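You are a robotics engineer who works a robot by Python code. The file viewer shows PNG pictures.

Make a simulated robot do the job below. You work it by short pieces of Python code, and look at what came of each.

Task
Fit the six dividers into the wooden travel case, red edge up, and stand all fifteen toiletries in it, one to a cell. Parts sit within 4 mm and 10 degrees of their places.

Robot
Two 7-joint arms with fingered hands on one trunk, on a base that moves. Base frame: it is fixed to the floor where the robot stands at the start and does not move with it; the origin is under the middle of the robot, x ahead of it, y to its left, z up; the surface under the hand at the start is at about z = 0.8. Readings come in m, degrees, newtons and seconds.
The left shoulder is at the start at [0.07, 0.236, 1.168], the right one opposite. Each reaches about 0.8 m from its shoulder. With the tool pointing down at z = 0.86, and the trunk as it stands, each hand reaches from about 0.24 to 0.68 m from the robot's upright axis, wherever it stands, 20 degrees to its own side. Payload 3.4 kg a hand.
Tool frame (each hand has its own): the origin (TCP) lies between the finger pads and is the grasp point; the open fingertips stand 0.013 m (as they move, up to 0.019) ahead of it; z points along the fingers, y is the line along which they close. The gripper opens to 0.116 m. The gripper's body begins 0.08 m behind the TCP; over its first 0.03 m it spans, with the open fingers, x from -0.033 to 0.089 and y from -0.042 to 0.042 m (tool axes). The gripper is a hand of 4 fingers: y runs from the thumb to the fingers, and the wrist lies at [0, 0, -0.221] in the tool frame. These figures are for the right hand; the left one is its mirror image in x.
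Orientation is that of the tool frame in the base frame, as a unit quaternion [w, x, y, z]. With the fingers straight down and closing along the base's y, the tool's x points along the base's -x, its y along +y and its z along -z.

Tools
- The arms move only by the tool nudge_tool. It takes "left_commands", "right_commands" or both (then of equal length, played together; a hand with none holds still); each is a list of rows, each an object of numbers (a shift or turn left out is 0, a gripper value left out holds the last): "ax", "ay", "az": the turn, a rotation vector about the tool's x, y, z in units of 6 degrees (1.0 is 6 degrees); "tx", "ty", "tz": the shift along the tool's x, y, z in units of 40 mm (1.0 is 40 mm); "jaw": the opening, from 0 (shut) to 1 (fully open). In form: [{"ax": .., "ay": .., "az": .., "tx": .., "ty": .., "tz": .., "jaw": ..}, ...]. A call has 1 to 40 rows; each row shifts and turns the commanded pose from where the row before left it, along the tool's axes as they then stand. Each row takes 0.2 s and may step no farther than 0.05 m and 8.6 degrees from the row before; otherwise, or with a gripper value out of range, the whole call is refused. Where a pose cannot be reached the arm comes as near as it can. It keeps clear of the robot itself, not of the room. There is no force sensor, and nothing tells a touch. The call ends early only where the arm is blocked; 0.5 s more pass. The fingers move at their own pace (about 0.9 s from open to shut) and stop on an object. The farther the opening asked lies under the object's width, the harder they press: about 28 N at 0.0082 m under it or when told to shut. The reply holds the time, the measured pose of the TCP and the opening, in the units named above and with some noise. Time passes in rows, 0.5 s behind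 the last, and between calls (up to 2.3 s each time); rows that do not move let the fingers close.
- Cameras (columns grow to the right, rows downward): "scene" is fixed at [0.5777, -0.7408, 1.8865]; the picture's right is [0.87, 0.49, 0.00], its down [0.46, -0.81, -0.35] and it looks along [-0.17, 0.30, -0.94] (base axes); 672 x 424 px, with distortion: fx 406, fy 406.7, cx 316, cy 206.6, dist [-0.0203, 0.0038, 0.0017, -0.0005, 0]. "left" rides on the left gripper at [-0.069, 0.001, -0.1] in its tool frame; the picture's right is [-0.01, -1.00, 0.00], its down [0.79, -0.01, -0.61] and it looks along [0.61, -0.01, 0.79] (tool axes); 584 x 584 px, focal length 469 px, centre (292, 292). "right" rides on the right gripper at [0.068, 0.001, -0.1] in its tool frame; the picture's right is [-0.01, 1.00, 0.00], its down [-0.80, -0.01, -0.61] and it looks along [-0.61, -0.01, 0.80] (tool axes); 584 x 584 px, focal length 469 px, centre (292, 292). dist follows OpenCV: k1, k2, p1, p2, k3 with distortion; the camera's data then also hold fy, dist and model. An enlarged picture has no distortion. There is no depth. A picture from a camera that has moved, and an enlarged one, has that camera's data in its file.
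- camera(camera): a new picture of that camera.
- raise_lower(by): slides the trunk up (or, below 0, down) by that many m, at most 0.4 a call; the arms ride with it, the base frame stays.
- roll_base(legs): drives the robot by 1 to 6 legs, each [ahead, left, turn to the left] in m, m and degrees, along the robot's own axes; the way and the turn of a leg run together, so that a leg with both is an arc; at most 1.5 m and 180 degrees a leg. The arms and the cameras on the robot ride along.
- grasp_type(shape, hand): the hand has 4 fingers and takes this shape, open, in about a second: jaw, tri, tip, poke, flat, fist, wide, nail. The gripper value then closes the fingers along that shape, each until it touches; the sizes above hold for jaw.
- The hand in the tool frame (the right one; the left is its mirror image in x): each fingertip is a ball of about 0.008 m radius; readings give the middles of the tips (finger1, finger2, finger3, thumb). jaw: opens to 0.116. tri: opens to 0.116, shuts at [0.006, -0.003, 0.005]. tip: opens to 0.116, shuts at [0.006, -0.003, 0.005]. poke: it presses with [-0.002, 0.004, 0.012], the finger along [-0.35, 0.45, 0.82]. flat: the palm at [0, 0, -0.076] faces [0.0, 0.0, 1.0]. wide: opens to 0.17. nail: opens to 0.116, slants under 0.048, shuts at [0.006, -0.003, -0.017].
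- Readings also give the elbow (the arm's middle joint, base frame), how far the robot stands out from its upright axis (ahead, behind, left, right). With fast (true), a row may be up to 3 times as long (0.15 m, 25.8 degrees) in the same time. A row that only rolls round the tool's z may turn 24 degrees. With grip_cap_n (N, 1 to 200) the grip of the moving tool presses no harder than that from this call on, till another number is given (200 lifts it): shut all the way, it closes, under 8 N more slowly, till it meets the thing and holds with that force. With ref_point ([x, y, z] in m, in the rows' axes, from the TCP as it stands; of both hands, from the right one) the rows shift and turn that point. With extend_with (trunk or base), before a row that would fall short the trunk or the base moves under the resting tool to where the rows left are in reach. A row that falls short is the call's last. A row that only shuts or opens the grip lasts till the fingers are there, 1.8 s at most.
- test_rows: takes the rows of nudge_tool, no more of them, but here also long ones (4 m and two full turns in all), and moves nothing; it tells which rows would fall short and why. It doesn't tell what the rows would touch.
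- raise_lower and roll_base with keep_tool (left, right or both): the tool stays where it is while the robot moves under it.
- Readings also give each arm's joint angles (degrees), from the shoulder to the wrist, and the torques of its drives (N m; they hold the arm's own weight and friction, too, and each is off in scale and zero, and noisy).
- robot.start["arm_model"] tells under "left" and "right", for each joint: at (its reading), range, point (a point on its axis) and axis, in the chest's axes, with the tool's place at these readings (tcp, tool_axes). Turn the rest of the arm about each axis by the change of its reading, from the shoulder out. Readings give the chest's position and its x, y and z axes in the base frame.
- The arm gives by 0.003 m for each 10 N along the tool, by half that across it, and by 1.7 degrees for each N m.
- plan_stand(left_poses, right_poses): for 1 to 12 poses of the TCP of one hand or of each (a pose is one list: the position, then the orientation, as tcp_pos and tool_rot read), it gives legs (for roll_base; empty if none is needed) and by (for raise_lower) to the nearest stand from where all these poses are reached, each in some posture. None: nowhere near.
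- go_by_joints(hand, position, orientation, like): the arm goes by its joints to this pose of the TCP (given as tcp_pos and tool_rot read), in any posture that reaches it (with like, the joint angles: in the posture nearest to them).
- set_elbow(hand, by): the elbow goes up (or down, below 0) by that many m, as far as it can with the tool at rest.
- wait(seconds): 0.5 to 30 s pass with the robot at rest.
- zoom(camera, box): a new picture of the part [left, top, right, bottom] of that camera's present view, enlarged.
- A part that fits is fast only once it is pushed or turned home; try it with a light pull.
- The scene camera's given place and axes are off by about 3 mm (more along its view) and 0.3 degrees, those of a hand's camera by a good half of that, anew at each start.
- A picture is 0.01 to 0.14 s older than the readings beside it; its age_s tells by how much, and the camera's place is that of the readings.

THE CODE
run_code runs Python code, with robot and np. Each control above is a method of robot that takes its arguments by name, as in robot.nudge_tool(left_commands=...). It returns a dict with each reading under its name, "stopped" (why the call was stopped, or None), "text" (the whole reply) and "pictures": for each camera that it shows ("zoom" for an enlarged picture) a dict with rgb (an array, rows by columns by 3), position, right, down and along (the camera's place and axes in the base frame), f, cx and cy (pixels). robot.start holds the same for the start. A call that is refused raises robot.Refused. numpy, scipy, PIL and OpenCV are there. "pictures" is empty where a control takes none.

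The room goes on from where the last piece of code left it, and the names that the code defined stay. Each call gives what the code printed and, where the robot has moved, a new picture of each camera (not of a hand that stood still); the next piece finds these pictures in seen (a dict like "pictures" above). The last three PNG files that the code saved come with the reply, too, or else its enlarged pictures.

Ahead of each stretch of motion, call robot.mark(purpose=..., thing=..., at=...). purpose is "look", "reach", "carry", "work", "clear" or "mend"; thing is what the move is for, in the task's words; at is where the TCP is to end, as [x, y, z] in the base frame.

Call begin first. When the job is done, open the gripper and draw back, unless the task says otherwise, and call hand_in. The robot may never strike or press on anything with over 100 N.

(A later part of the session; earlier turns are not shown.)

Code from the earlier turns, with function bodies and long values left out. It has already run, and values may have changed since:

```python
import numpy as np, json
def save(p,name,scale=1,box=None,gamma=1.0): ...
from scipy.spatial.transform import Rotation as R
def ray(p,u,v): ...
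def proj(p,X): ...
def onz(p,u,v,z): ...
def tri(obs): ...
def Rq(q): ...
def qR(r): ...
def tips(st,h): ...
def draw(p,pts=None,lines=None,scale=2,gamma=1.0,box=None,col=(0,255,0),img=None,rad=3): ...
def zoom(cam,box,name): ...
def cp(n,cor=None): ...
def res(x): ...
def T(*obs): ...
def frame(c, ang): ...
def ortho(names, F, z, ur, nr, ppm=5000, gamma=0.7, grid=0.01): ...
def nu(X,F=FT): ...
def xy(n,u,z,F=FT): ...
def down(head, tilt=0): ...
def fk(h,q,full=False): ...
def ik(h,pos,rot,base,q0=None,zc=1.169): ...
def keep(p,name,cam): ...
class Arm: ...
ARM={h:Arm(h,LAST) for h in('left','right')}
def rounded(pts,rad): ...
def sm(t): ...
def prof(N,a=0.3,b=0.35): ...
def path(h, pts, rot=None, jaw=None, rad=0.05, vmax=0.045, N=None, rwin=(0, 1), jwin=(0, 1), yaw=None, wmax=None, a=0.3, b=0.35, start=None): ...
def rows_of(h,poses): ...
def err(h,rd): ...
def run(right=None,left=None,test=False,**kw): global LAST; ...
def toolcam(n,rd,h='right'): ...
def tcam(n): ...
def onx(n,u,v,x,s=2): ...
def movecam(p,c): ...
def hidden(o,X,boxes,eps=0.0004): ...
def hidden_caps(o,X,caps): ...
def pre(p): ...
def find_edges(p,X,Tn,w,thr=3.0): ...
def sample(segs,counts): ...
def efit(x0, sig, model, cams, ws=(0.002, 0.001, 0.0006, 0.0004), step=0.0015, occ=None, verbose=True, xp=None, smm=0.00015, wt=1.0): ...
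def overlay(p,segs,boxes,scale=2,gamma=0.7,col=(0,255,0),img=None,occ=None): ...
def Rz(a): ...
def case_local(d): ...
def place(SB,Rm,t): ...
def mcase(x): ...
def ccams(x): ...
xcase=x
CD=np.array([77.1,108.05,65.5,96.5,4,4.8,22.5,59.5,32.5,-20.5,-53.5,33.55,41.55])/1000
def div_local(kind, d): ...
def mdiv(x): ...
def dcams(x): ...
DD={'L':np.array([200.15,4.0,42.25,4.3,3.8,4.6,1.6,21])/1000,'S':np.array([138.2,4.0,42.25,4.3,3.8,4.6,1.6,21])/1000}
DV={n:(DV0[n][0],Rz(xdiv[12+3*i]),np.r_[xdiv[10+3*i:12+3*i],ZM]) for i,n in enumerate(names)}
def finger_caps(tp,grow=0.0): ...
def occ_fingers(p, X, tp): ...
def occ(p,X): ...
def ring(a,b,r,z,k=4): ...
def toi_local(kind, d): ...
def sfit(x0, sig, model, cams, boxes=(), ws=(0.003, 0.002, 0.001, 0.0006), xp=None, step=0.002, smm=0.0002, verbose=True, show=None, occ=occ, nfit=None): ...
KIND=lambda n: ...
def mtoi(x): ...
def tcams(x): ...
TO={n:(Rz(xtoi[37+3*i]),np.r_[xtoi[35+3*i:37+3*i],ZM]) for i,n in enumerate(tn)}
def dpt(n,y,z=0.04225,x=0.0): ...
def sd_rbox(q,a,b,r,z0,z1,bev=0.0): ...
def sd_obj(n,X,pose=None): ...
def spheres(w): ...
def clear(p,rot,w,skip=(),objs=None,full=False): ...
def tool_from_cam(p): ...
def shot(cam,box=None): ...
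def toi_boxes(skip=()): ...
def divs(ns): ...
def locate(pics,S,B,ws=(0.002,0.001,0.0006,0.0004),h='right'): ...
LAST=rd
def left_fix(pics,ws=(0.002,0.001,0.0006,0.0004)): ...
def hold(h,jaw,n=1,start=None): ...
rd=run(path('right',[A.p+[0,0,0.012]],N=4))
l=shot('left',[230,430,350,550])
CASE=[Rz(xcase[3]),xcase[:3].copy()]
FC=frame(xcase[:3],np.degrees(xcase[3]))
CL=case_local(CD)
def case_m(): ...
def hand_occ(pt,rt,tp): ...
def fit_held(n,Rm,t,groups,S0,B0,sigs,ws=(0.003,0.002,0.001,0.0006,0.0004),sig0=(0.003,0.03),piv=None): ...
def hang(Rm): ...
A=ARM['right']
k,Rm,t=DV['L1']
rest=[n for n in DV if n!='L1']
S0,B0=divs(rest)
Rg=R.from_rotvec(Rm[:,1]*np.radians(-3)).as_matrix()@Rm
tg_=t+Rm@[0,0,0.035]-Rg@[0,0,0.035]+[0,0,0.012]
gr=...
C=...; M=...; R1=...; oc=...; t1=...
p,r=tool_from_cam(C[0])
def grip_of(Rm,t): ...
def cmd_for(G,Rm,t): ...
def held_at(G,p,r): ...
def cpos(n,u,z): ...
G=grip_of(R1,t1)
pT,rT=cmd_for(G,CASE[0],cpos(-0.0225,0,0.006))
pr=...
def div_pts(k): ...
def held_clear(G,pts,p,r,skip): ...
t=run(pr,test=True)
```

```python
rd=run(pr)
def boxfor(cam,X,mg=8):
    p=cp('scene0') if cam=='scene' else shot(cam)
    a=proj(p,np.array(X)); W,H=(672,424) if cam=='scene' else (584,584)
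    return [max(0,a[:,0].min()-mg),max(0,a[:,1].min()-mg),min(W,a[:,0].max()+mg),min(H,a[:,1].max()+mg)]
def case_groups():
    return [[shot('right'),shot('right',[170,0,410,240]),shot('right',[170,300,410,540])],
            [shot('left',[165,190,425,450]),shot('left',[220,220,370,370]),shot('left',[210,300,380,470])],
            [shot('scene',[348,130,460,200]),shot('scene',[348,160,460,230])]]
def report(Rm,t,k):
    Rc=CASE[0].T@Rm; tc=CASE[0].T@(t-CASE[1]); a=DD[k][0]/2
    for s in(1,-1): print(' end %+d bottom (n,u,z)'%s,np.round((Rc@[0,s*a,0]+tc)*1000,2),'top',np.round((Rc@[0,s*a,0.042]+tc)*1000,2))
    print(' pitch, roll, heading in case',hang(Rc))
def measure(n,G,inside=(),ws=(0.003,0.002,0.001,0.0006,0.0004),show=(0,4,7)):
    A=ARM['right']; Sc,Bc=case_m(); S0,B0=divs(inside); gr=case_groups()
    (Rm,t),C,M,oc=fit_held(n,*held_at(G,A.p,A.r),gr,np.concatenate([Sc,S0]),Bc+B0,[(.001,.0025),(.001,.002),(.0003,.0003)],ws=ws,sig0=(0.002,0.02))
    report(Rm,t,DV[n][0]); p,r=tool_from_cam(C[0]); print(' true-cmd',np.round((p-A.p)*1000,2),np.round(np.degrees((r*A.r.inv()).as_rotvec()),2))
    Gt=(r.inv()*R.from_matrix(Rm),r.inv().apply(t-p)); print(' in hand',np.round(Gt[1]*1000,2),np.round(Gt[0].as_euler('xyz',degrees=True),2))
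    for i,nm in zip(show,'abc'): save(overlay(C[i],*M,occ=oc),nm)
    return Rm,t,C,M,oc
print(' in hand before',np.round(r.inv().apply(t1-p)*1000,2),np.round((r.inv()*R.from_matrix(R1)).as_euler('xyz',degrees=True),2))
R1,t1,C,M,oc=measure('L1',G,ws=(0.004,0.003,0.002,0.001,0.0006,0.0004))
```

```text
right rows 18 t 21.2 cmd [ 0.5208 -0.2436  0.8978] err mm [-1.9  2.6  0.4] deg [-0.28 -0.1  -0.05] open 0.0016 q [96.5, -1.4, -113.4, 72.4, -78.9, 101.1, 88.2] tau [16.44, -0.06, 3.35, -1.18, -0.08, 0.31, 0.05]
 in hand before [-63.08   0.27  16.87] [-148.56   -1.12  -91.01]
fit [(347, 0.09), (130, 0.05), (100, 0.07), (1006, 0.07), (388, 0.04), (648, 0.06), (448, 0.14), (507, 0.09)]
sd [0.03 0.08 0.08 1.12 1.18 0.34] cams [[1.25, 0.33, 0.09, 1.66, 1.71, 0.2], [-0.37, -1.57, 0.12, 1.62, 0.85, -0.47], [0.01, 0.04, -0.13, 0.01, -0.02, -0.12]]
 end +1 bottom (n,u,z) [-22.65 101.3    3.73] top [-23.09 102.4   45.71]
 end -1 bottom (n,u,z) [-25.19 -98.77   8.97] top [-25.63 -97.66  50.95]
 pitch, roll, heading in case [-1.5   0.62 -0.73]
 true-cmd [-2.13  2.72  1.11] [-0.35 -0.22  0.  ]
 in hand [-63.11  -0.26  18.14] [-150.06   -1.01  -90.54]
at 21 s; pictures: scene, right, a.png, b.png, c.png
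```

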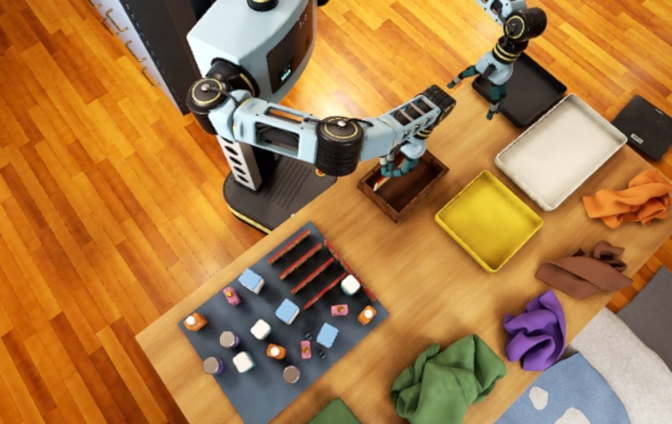

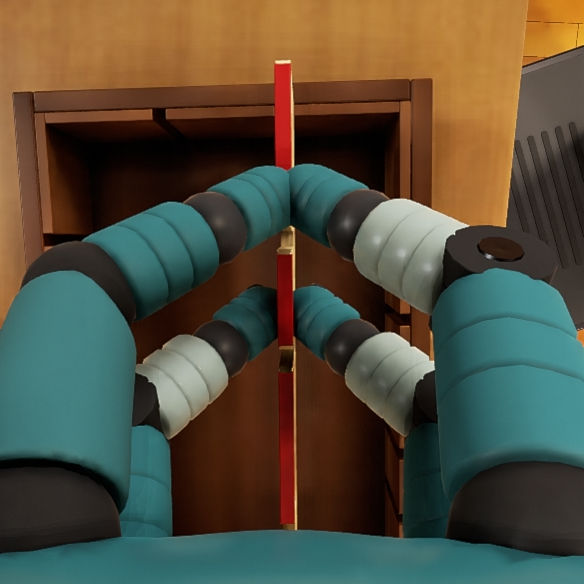

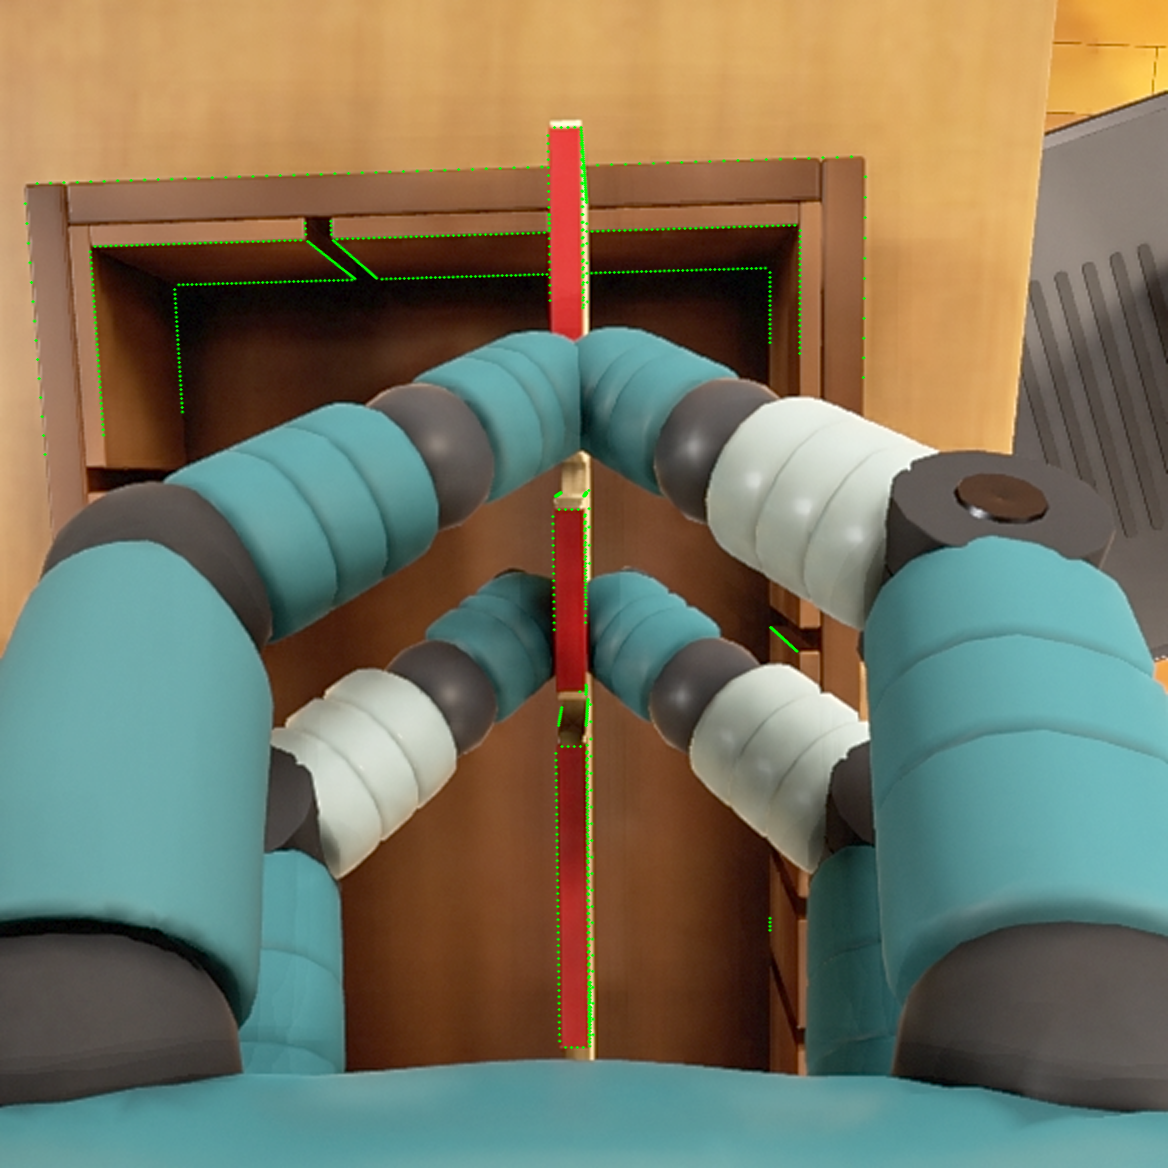

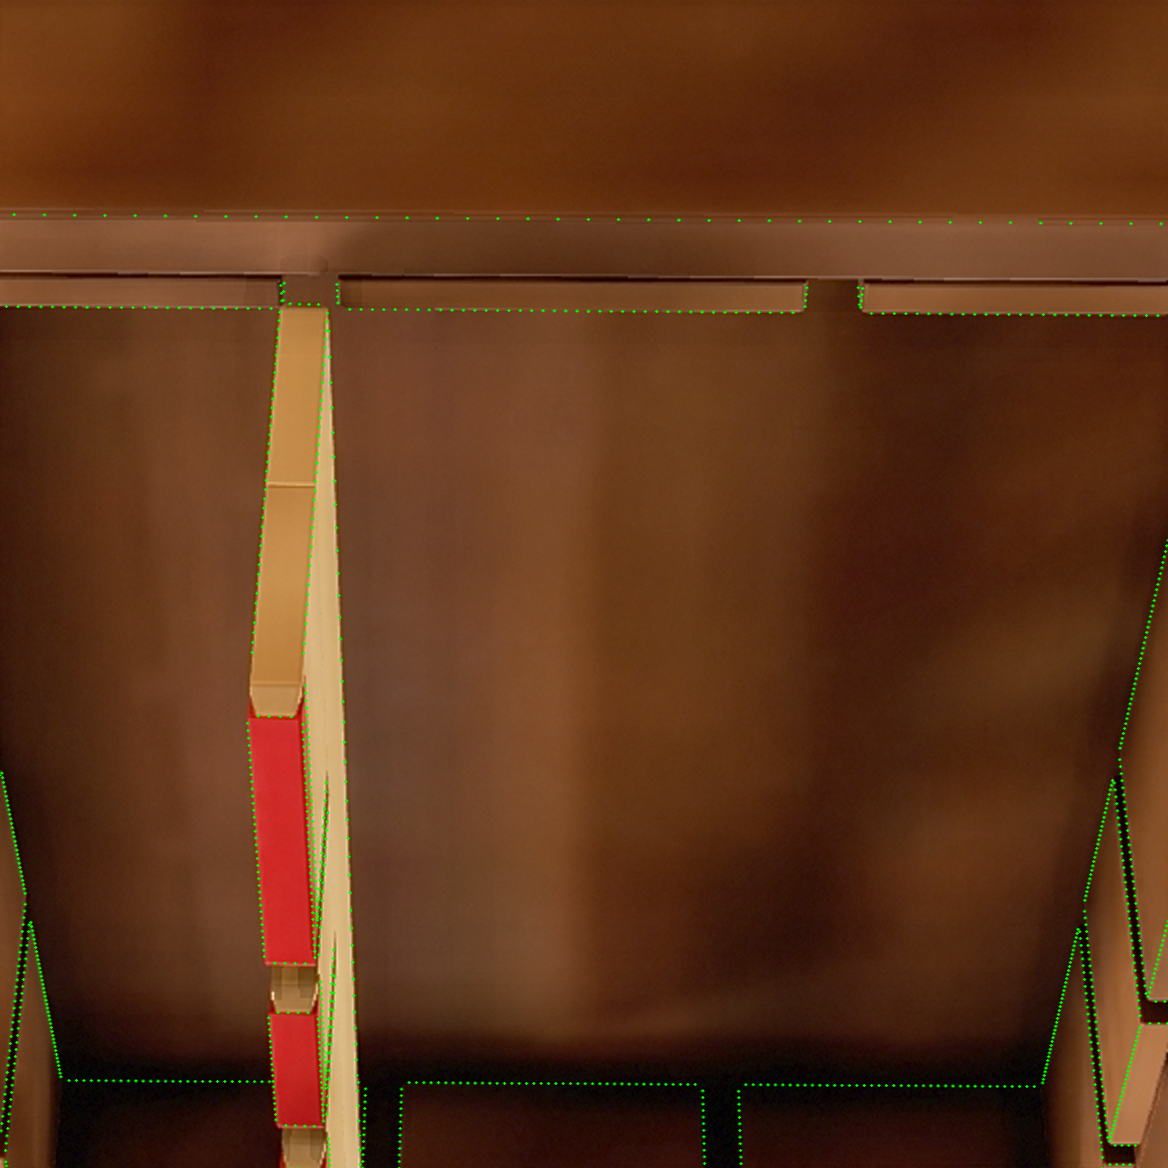

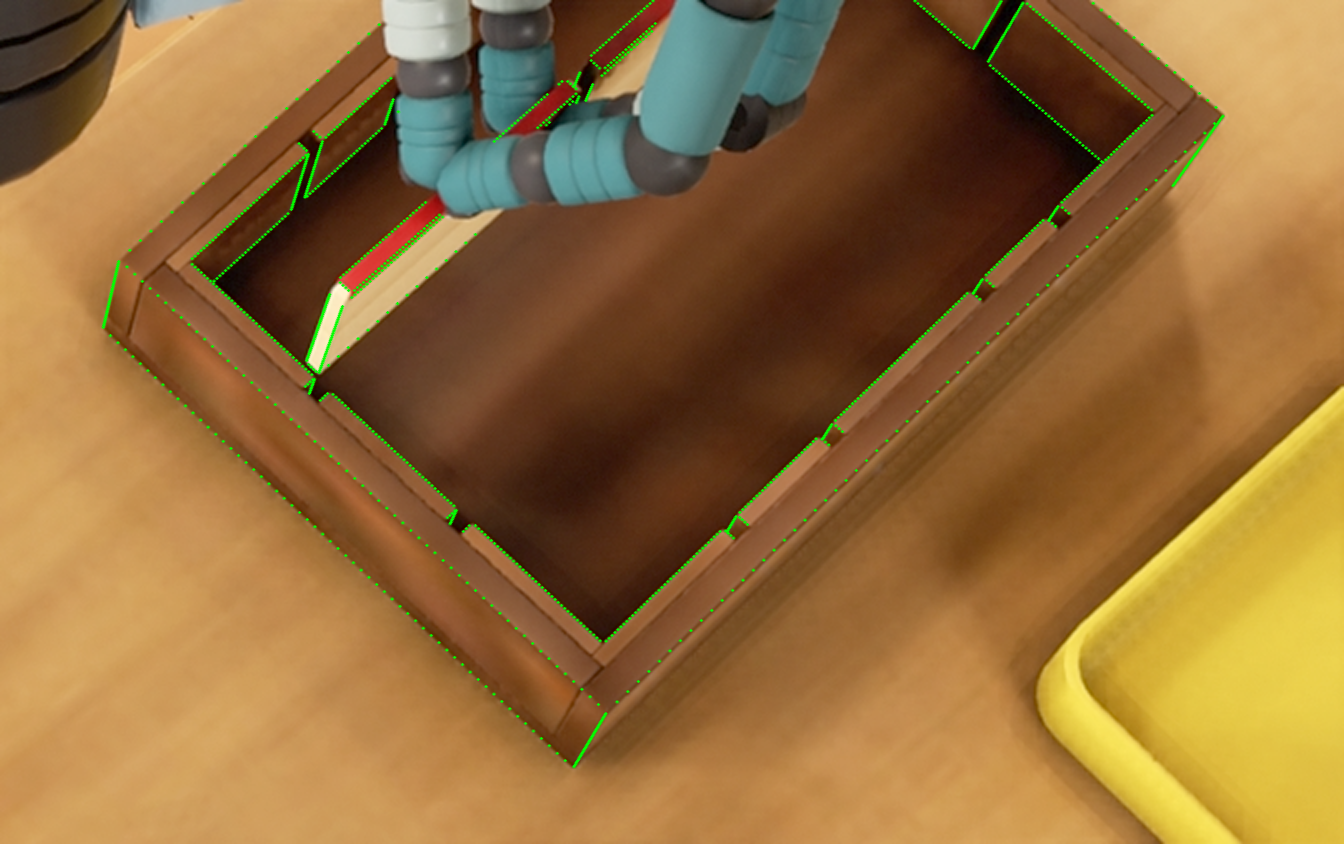

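```python
def crept(Rm,t,deg,piv=(0,-0.031,0.036)):
    R2=Rm@R.from_rotvec([np.radians(-deg),0,0]).as_matrix(); piv=np.array(piv); return R2,t+Rm@piv-R2@piv
def target(ref,at,pitch=0,roll=0,head=0):
    Rm=CASE[0]@Rz(np.radians(head))@R.from_rotvec([np.radians(pitch),0,0]).as_matrix()@R.from_rotvec([0,np.radians(-roll),0]).as_matrix()
    return Rm,cpos(*np.array(at)/1000)-Rm@np.array(ref)
aL=DD['L'][0]/2; aS=DD['S'][0]/2
G=grip_of(*crept(R1,t1,0.45))
pT,rT=cmd_for(G,*target([0,aL,0],[-22.5,99.9,1.0],pitch=-0.8))
print((pT-A.p)*1000,np.degrees((rT*A.r.inv()).as_rotvec()))
rd=run(path('right',[pT],rT,N=2))
R1,t1,C,M,oc=measure('L1',G)
```

```text
[ 1.8033 -2.7078 -4.6638] [1.2802 0.2542 0.7178]
right rows 2 t 22.1 cmd [ 0.5226 -0.2463  0.8931] err mm [-0.8  0.7 -2.5] deg [-0.27 -0.11  0.24] open 0.0016 q [96.1, 0.0, -113.5, 73.3, -79.6, 99.6, 86.9] tau [16.77, -0.3, 3.65, -1.69, 0.02, 0.35, 0.03]
fit [(344, 0.09), (142, 0.06), (89, 0.06), (986, 0.07), (388, 0.04), (626, 0.05), (421, 0.15), (490, 0.09)]
sd [0.03 0.09 0.08 1.14 1.21 0.34] cams [[0.48, 0.96, -1.04, 0.43, 0.17, 0.9], [-0.42, -1.52, 0.13, 1.66, 0.8, -0.47], [0.03, 0.02, -0.12, 0.01, -0.04, -0.1]]
 end +1 bottom (n,u,z) [-22.16  99.17  -0.06] top [-22.05  99.44  41.94]
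 end -1 bottom (n,u,z) [ -21.53 -100.98    1.25] top [ -21.42 -100.7    43.25]
 pitch, roll, heading in case [-0.38 -0.15  0.18]
 true-cmd [-1.57  1.46 -0.8 ] [-0.34 -0.1   0.18]
 in hand [-63.11  -0.24  18.18] [-150.06   -1.04  -90.55]
at 22 s; pictures: scene, right, a.png, b.png, c.png
```

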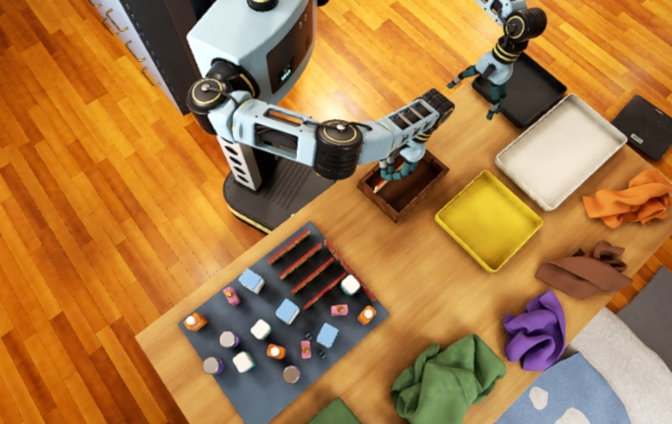

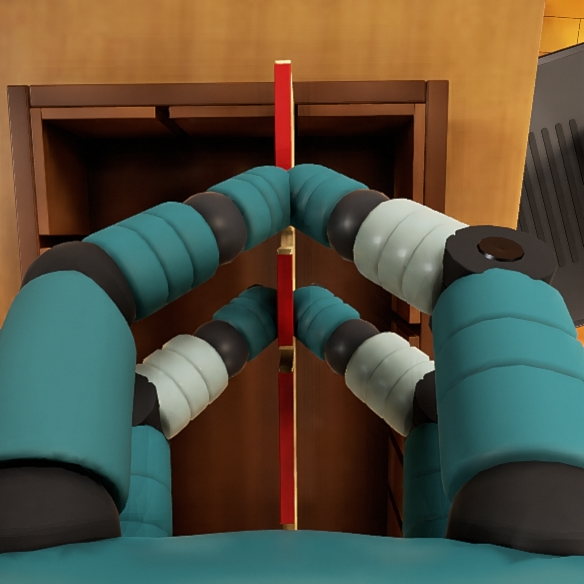

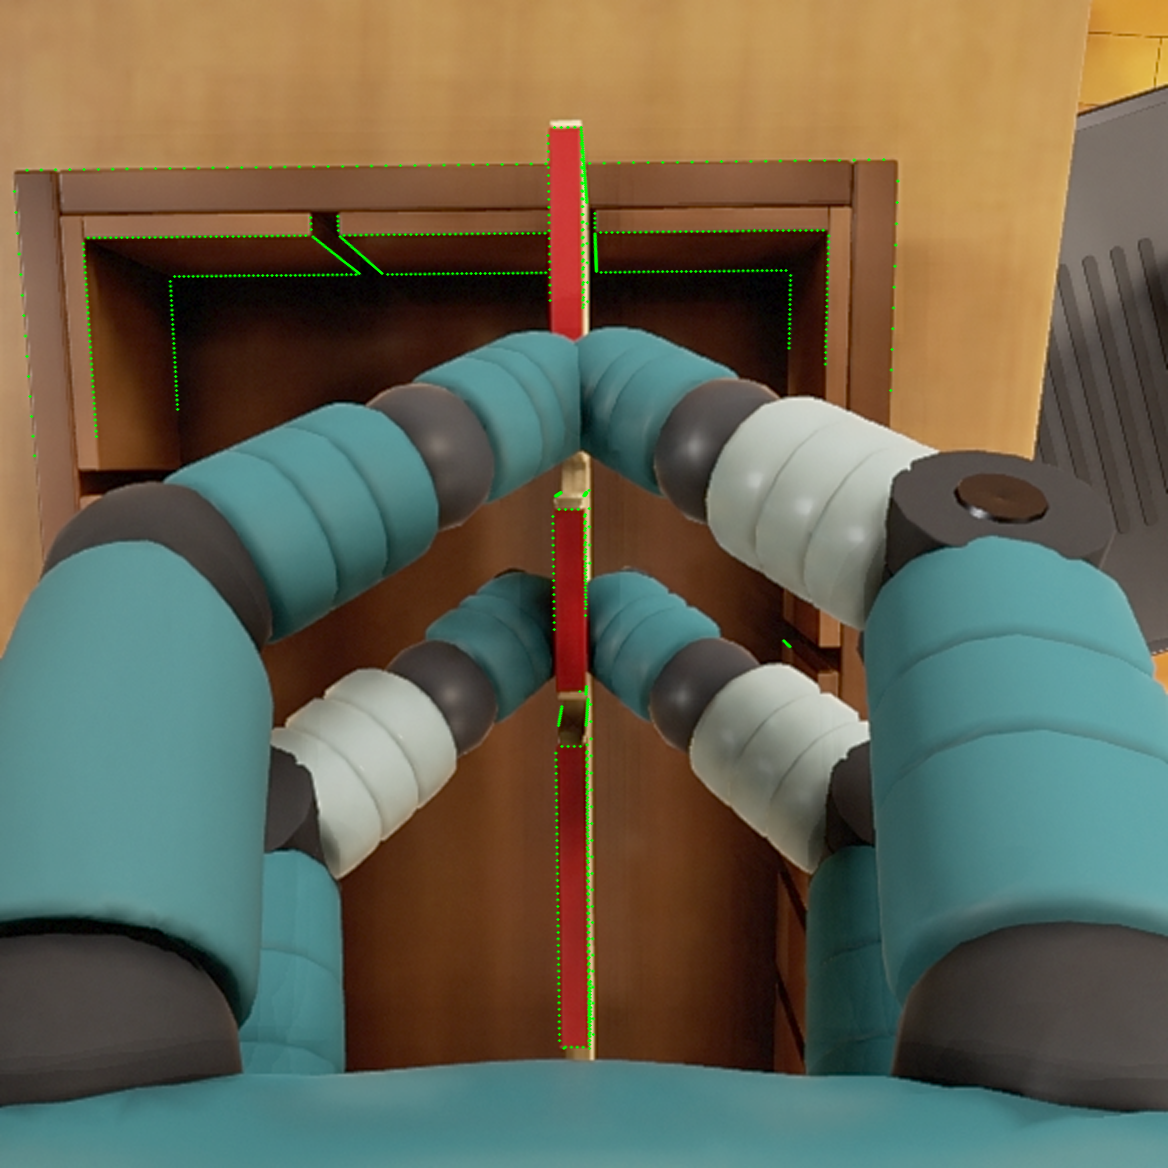

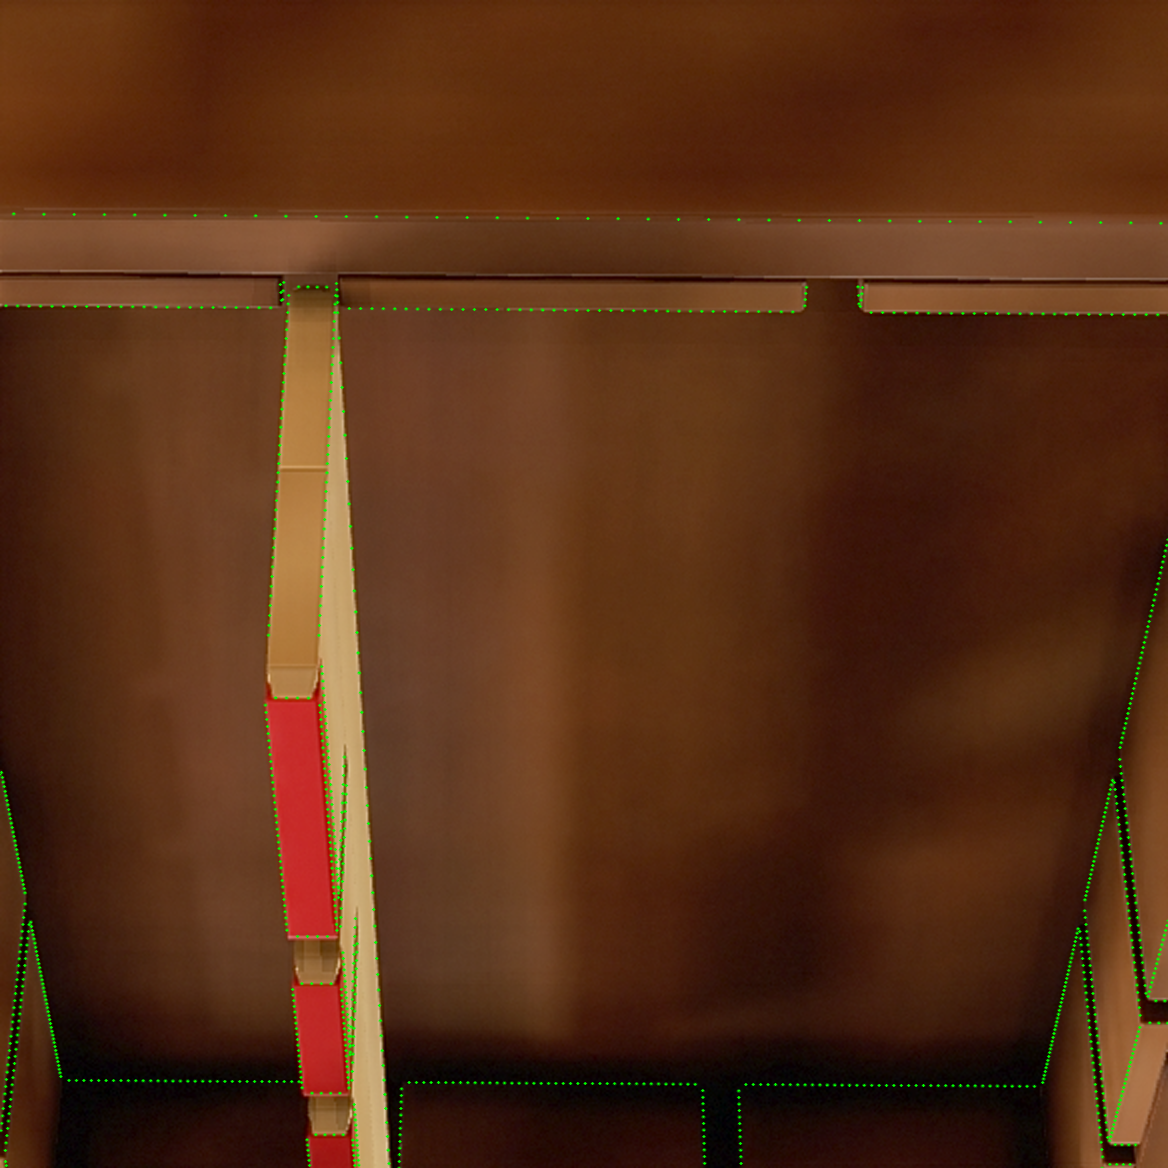

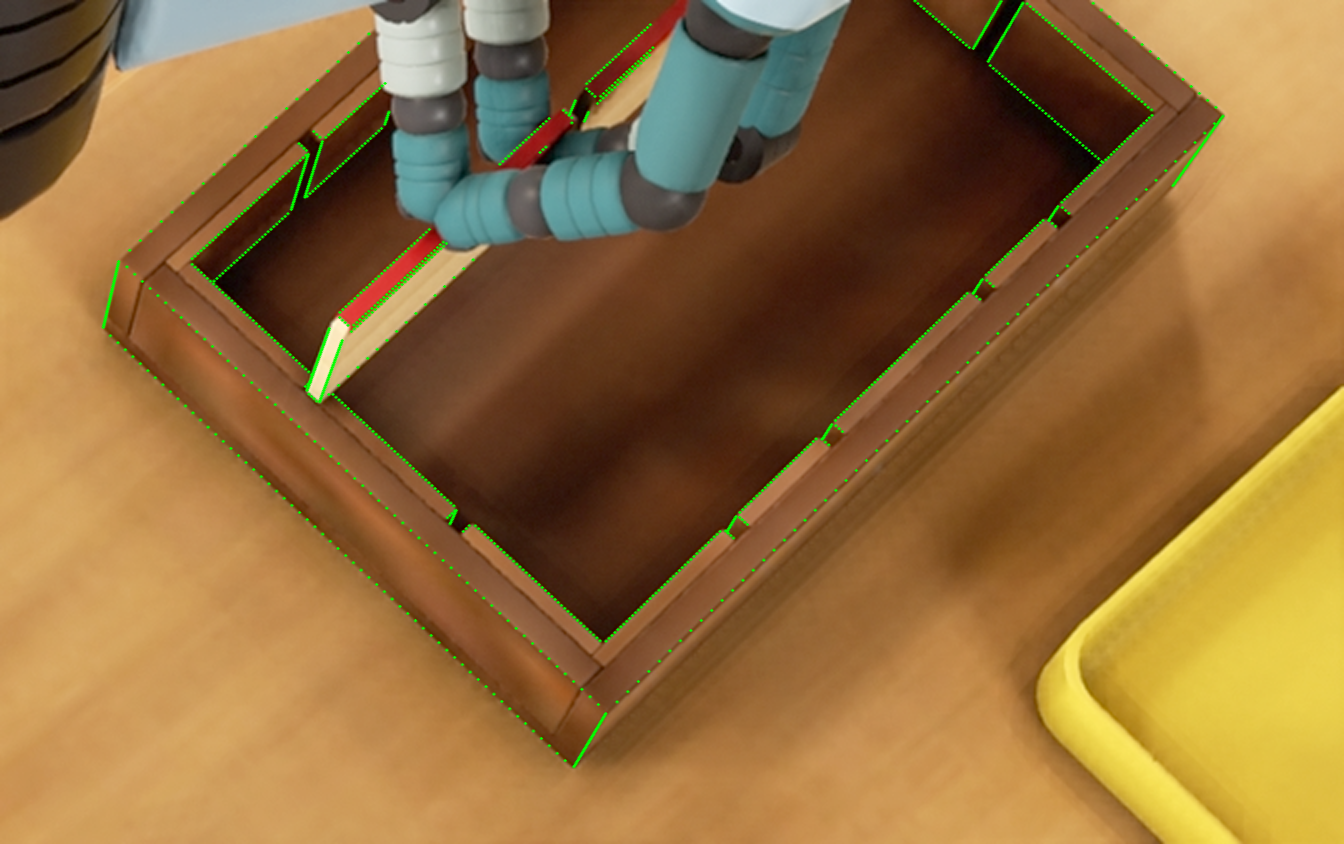

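```python
def step_to(Rm,t,ref,at,N=2,**kw):
    G=grip_of(Rm,t); pT,rT=cmd_for(G,*target(ref,at,**kw)); A=ARM['right']
    print('step',np.round((pT-A.p)*1000,2),np.round(np.degrees((rT*A.r.inv()).as_rotvec()),2))
    run(path('right',[pT],rT,N=N)); return G
G=step_to(R1,t1,[0,aL,0],[-22.5,100.0,-3.0],pitch=-1.3,N=3)
R1,t1,C,M,oc=measure('L1',G,show=(4,7))
```

```text
step [-0.41  1.83 -0.59] [-0.93  0.12 -0.18]
right rows 3 t 22.9 cmd [ 0.5222 -0.2445  0.8925] err mm [-1.   1.  -1.7] deg [0.02 0.03 0.37] open 0.0016 q [95.8, -1.0, -113.7, 72.1, -79.5, 100.2, 86.6] tau [16.73, -0.64, 3.34, -1.6, 0.08, 0.45, 0.01]
fit [(343, 0.09), (137, 0.06), (88, 0.07), (979, 0.07), (392, 0.04), (621, 0.06), (428, 0.15), (494, 0.09)]
sd [0.03 0.09 0.08 1.2  1.22 0.35] cams [[1.28, 0.12, -0.79, -0.18, 0.45, -0.03], [-0.34, -1.57, 0.08, 1.42, 0.7, -0.38], [0.05, 0.03, -0.09, 0.0, -0.04, -0.15]]
 end +1 bottom (n,u,z) [-22.82 100.01  -2.42] top [-22.71 100.86  39.57]
 end -1 bottom (n,u,z) [ -22.29 -100.1     1.63] top [-22.18 -99.24  43.63]
 pitch, roll, heading in case [-1.16 -0.15  0.15]
 true-cmd [-1.4   1.3  -0.58] [-0.12 -0.01  0.37]
 in hand [-63.09  -0.26  18.25] [-150.1    -1.06  -90.52]
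at 23 s; pictures: scene, a.png, b.png
```

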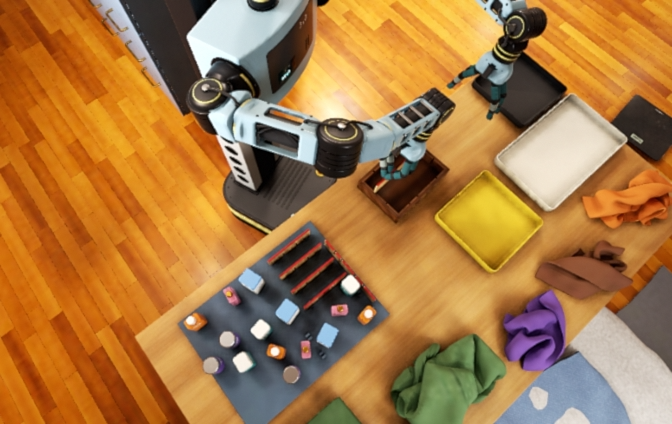

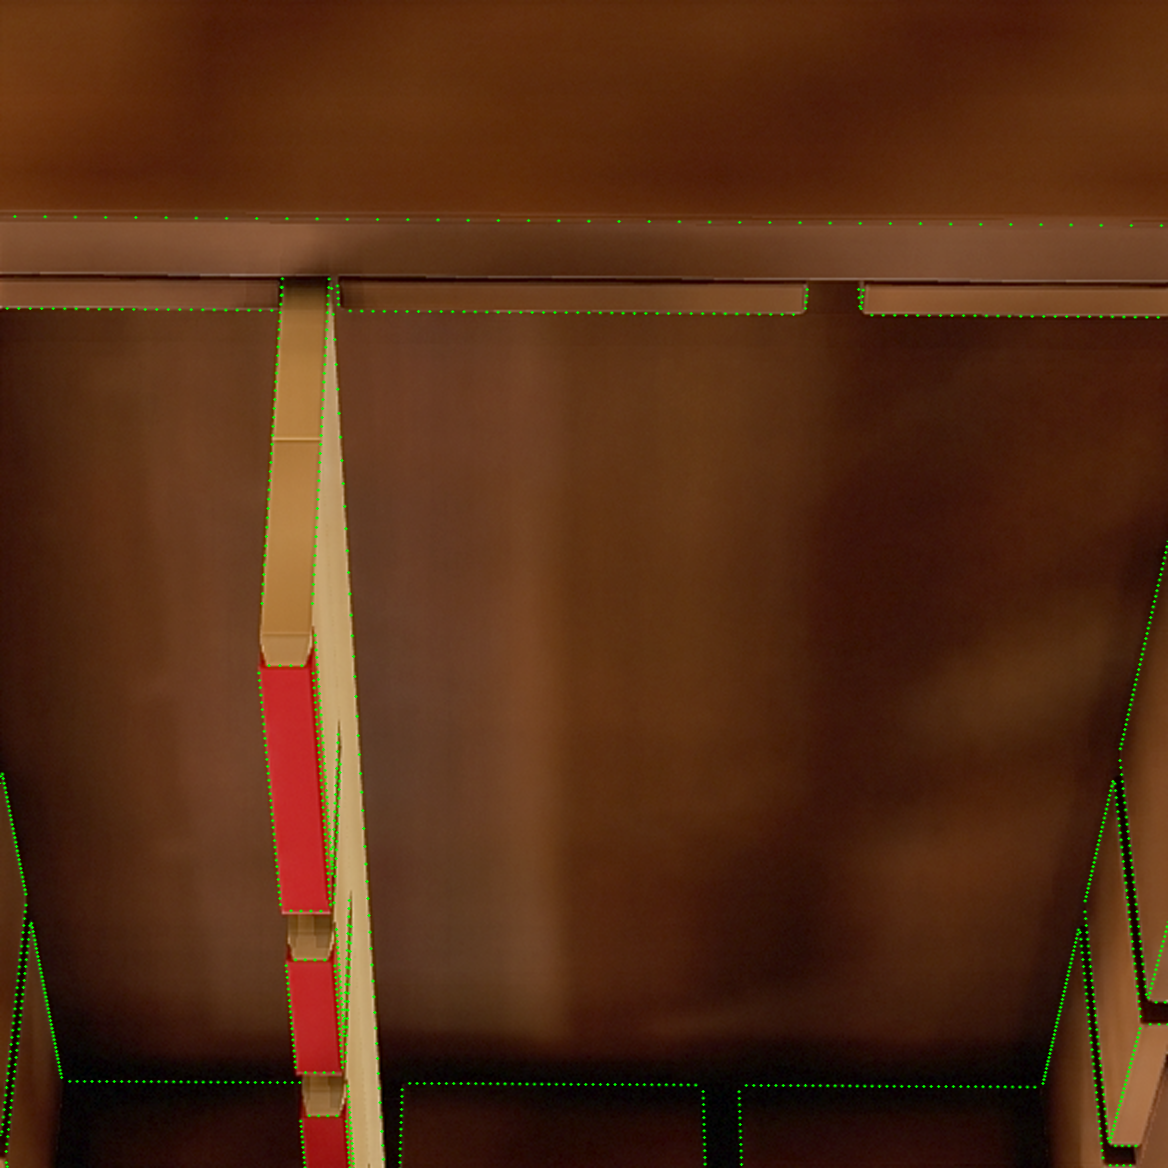

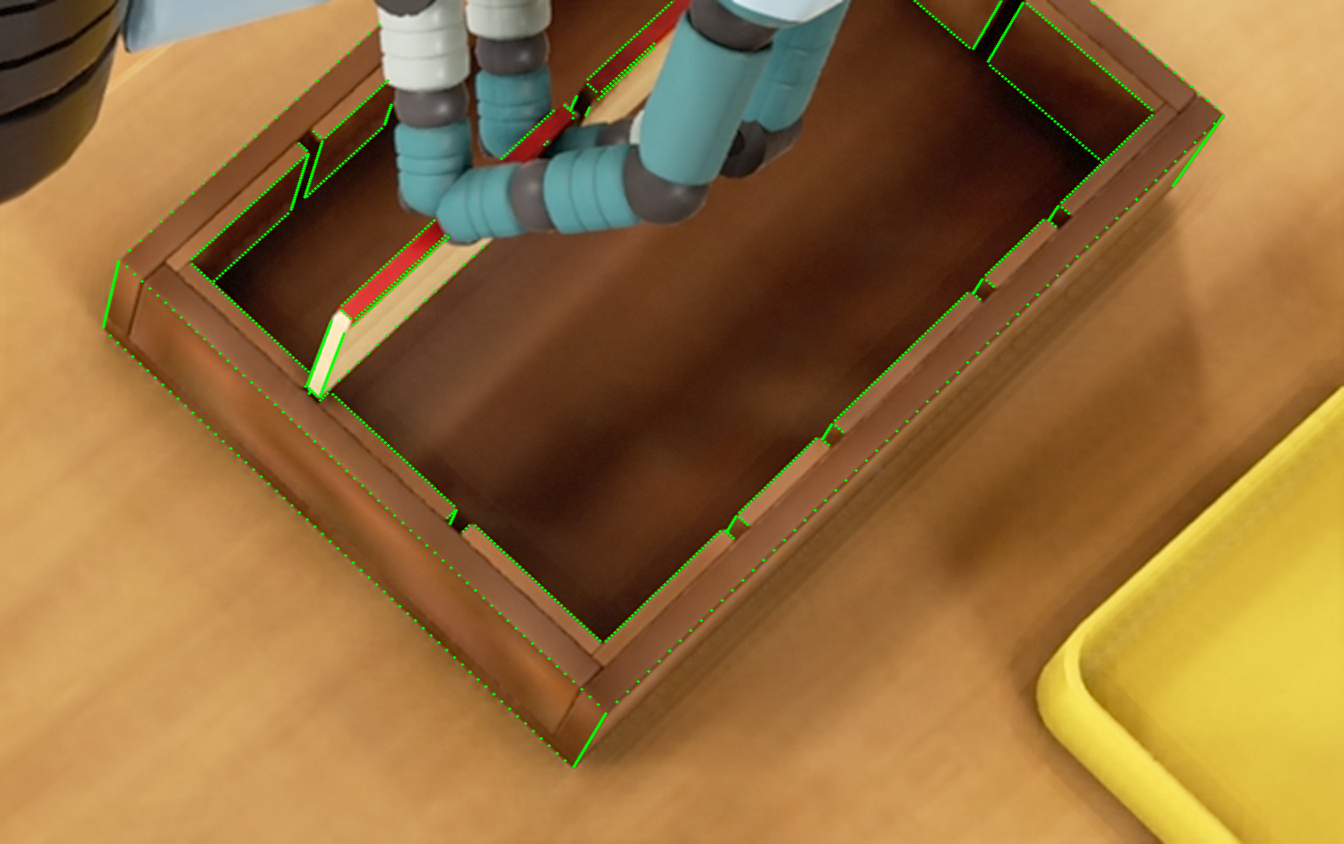

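```python
robot.mark(purpose='work',thing='first long divider',at=[float(a) for a in A.p-[0,0,0.034]])
G=step_to(R1,t1,[0,-aL,0],[-22.5,-100.1,-5.0],pitch=-0.6,head=0.1,N=3)
R1,t1,C,M,oc=measure('L1',G,show=(7,))
```

```text
step [-0.41 -0.36 -6.1 ] [ 0.5  -0.3  -0.05]
right rows 3 t 23.8 cmd [ 0.5218 -0.2449  0.8864] err mm [-1.7  0.1 -0.7] deg [-0.47 -0.02  0.08] open 0.0016 q [95.3, -0.9, -114.0, 72.3, -79.8, 99.6, 87.5] tau [16.28, -0.13, 3.29, -0.94, 0.11, 0.36, 0.01]
fit [(336, 0.11), (128, 0.05), (85, 0.05), (963, 0.07), (394, 0.04), (608, 0.05), (425, 0.15), (489, 0.1)]
sd [0.03 0.08 0.08 1.28 1.28 0.35] cams [[-0.02, 0.79, -1.47, 1.53, 0.51, 0.05], [-0.34, -1.55, 0.11, 1.73, 0.68, -0.53], [-0.01, 0.01, -0.13, 0.0, -0.02, -0.09]]
 end +1 bottom (n,u,z) [-22.73  99.92  -7.13] top [-23.13 100.66  34.86]
 end -1 bottom (n,u,z) [ -22.86 -100.2    -3.64] top [-23.26 -99.46  38.35]
 pitch, roll, heading in case [-1.    0.54 -0.04]
 true-cmd [-2.    1.64  0.33] [-0.51 -0.02 -0.06]
 in hand [-63.13  -0.37  18.2 ] [-150.13   -0.54  -90.56]
at 24 s; pictures: scene, right, a.png
```

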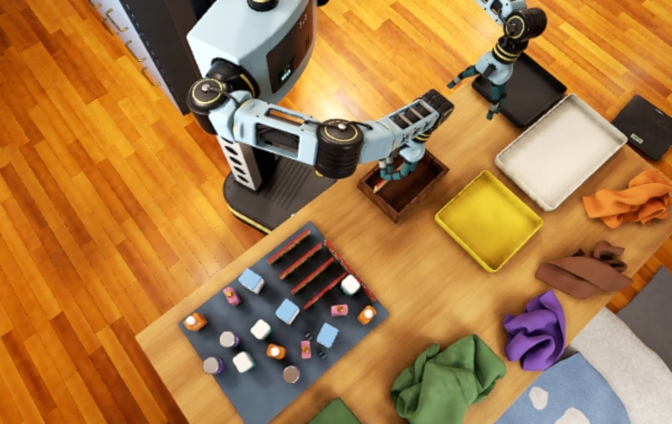

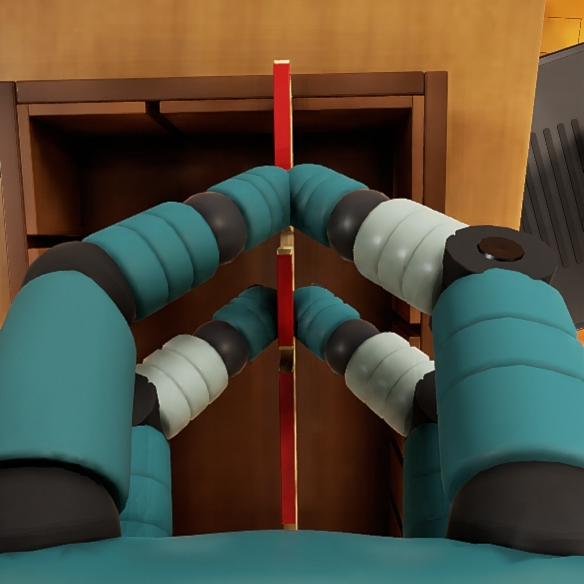

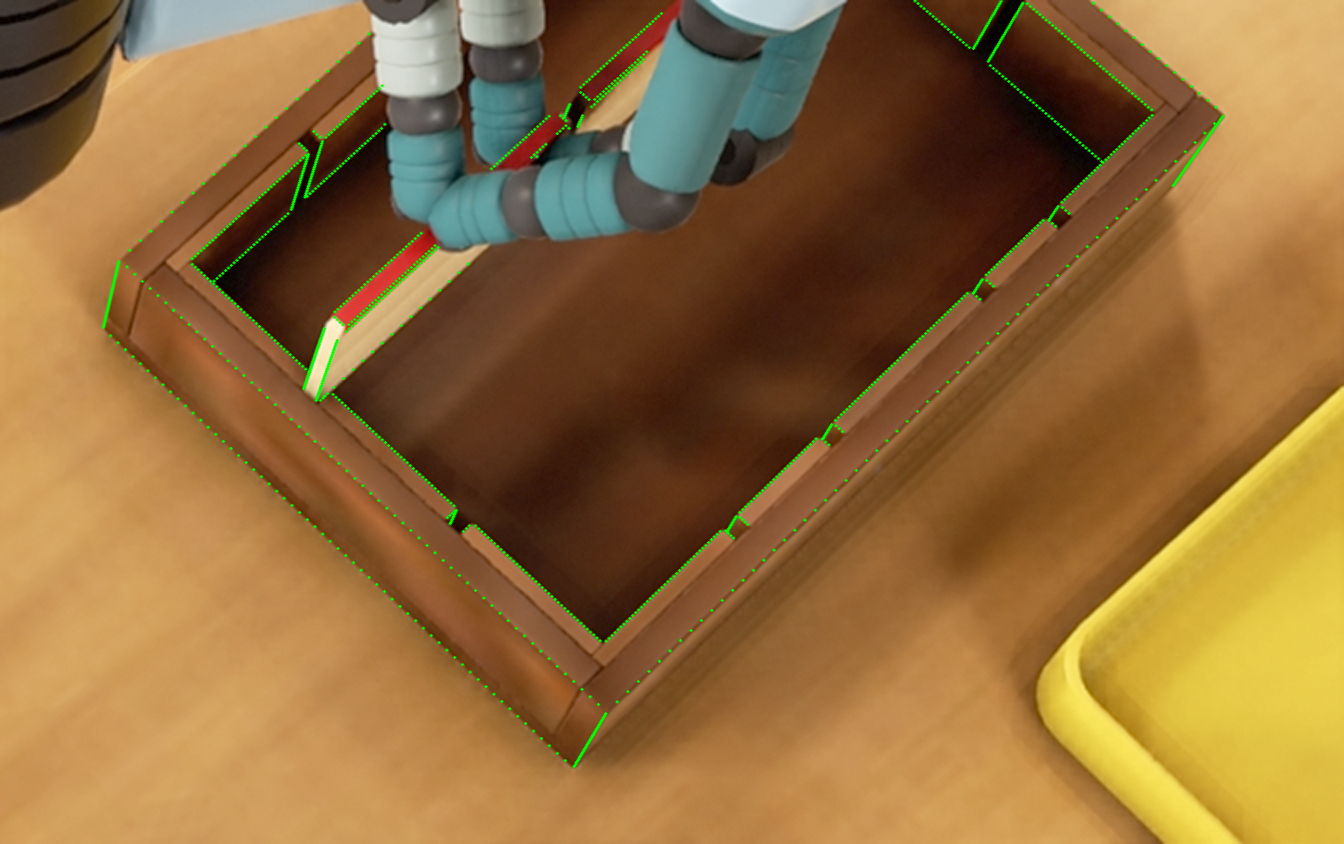

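```python
G=step_to(R1,t1,[0,0,0],[-22.4,0,-34.2],pitch=0,roll=0.2,N=6)
R1,t1,C,M,oc=measure('L1',G,show=(3,7))
```

```text
step [  0.48  -0.86 -29.62] [1.05 0.04 0.03]
right rows 6 t 25.3 cmd [ 0.5223 -0.2457  0.8568] err mm [-3.2 -0.2  0.2] deg [-0.44 -0.12  0.11] open 0.0017 q [92.4, -1.0, -115.5, 71.3, -81.6, 96.3, 87.3] tau [12.67, -0.53, 2.39, -0.62, 0.55, -0.05, -0.05]
fit [(299, 0.12), (96, 0.05), (72, 0.09), (802, 0.08), (413, 0.06), (425, 0.06), (381, 0.18), (454, 0.11)]
sd [0.03 0.15 0.15 2.53 2.48 0.5 ] cams [[0.36, 1.81, -0.1, 0.18, 2.16, 0.83], [-0.41, -1.62, 0.14, 1.41, 0.91, -0.43], [-0.01, 0.03, -0.09, -0.02, -0.01, -0.15]]
 end +1 bottom (n,u,z) [-23.21  98.55 -38.88] top [-23.42 100.11   3.09]
 end -1 bottom (n,u,z) [ -22.76 -101.46  -31.45] top [-22.98 -99.9   10.52]
 pitch, roll, heading in case [-2.13  0.29  0.13]
 true-cmd [-2.56  1.22  1.86] [-0.52 -0.14 -0.12]
 in hand [-63.57  -0.02  20.81] [-152.28   -0.47  -90.75]
at 25 s; pictures: scene, right, a.png, b.png
```

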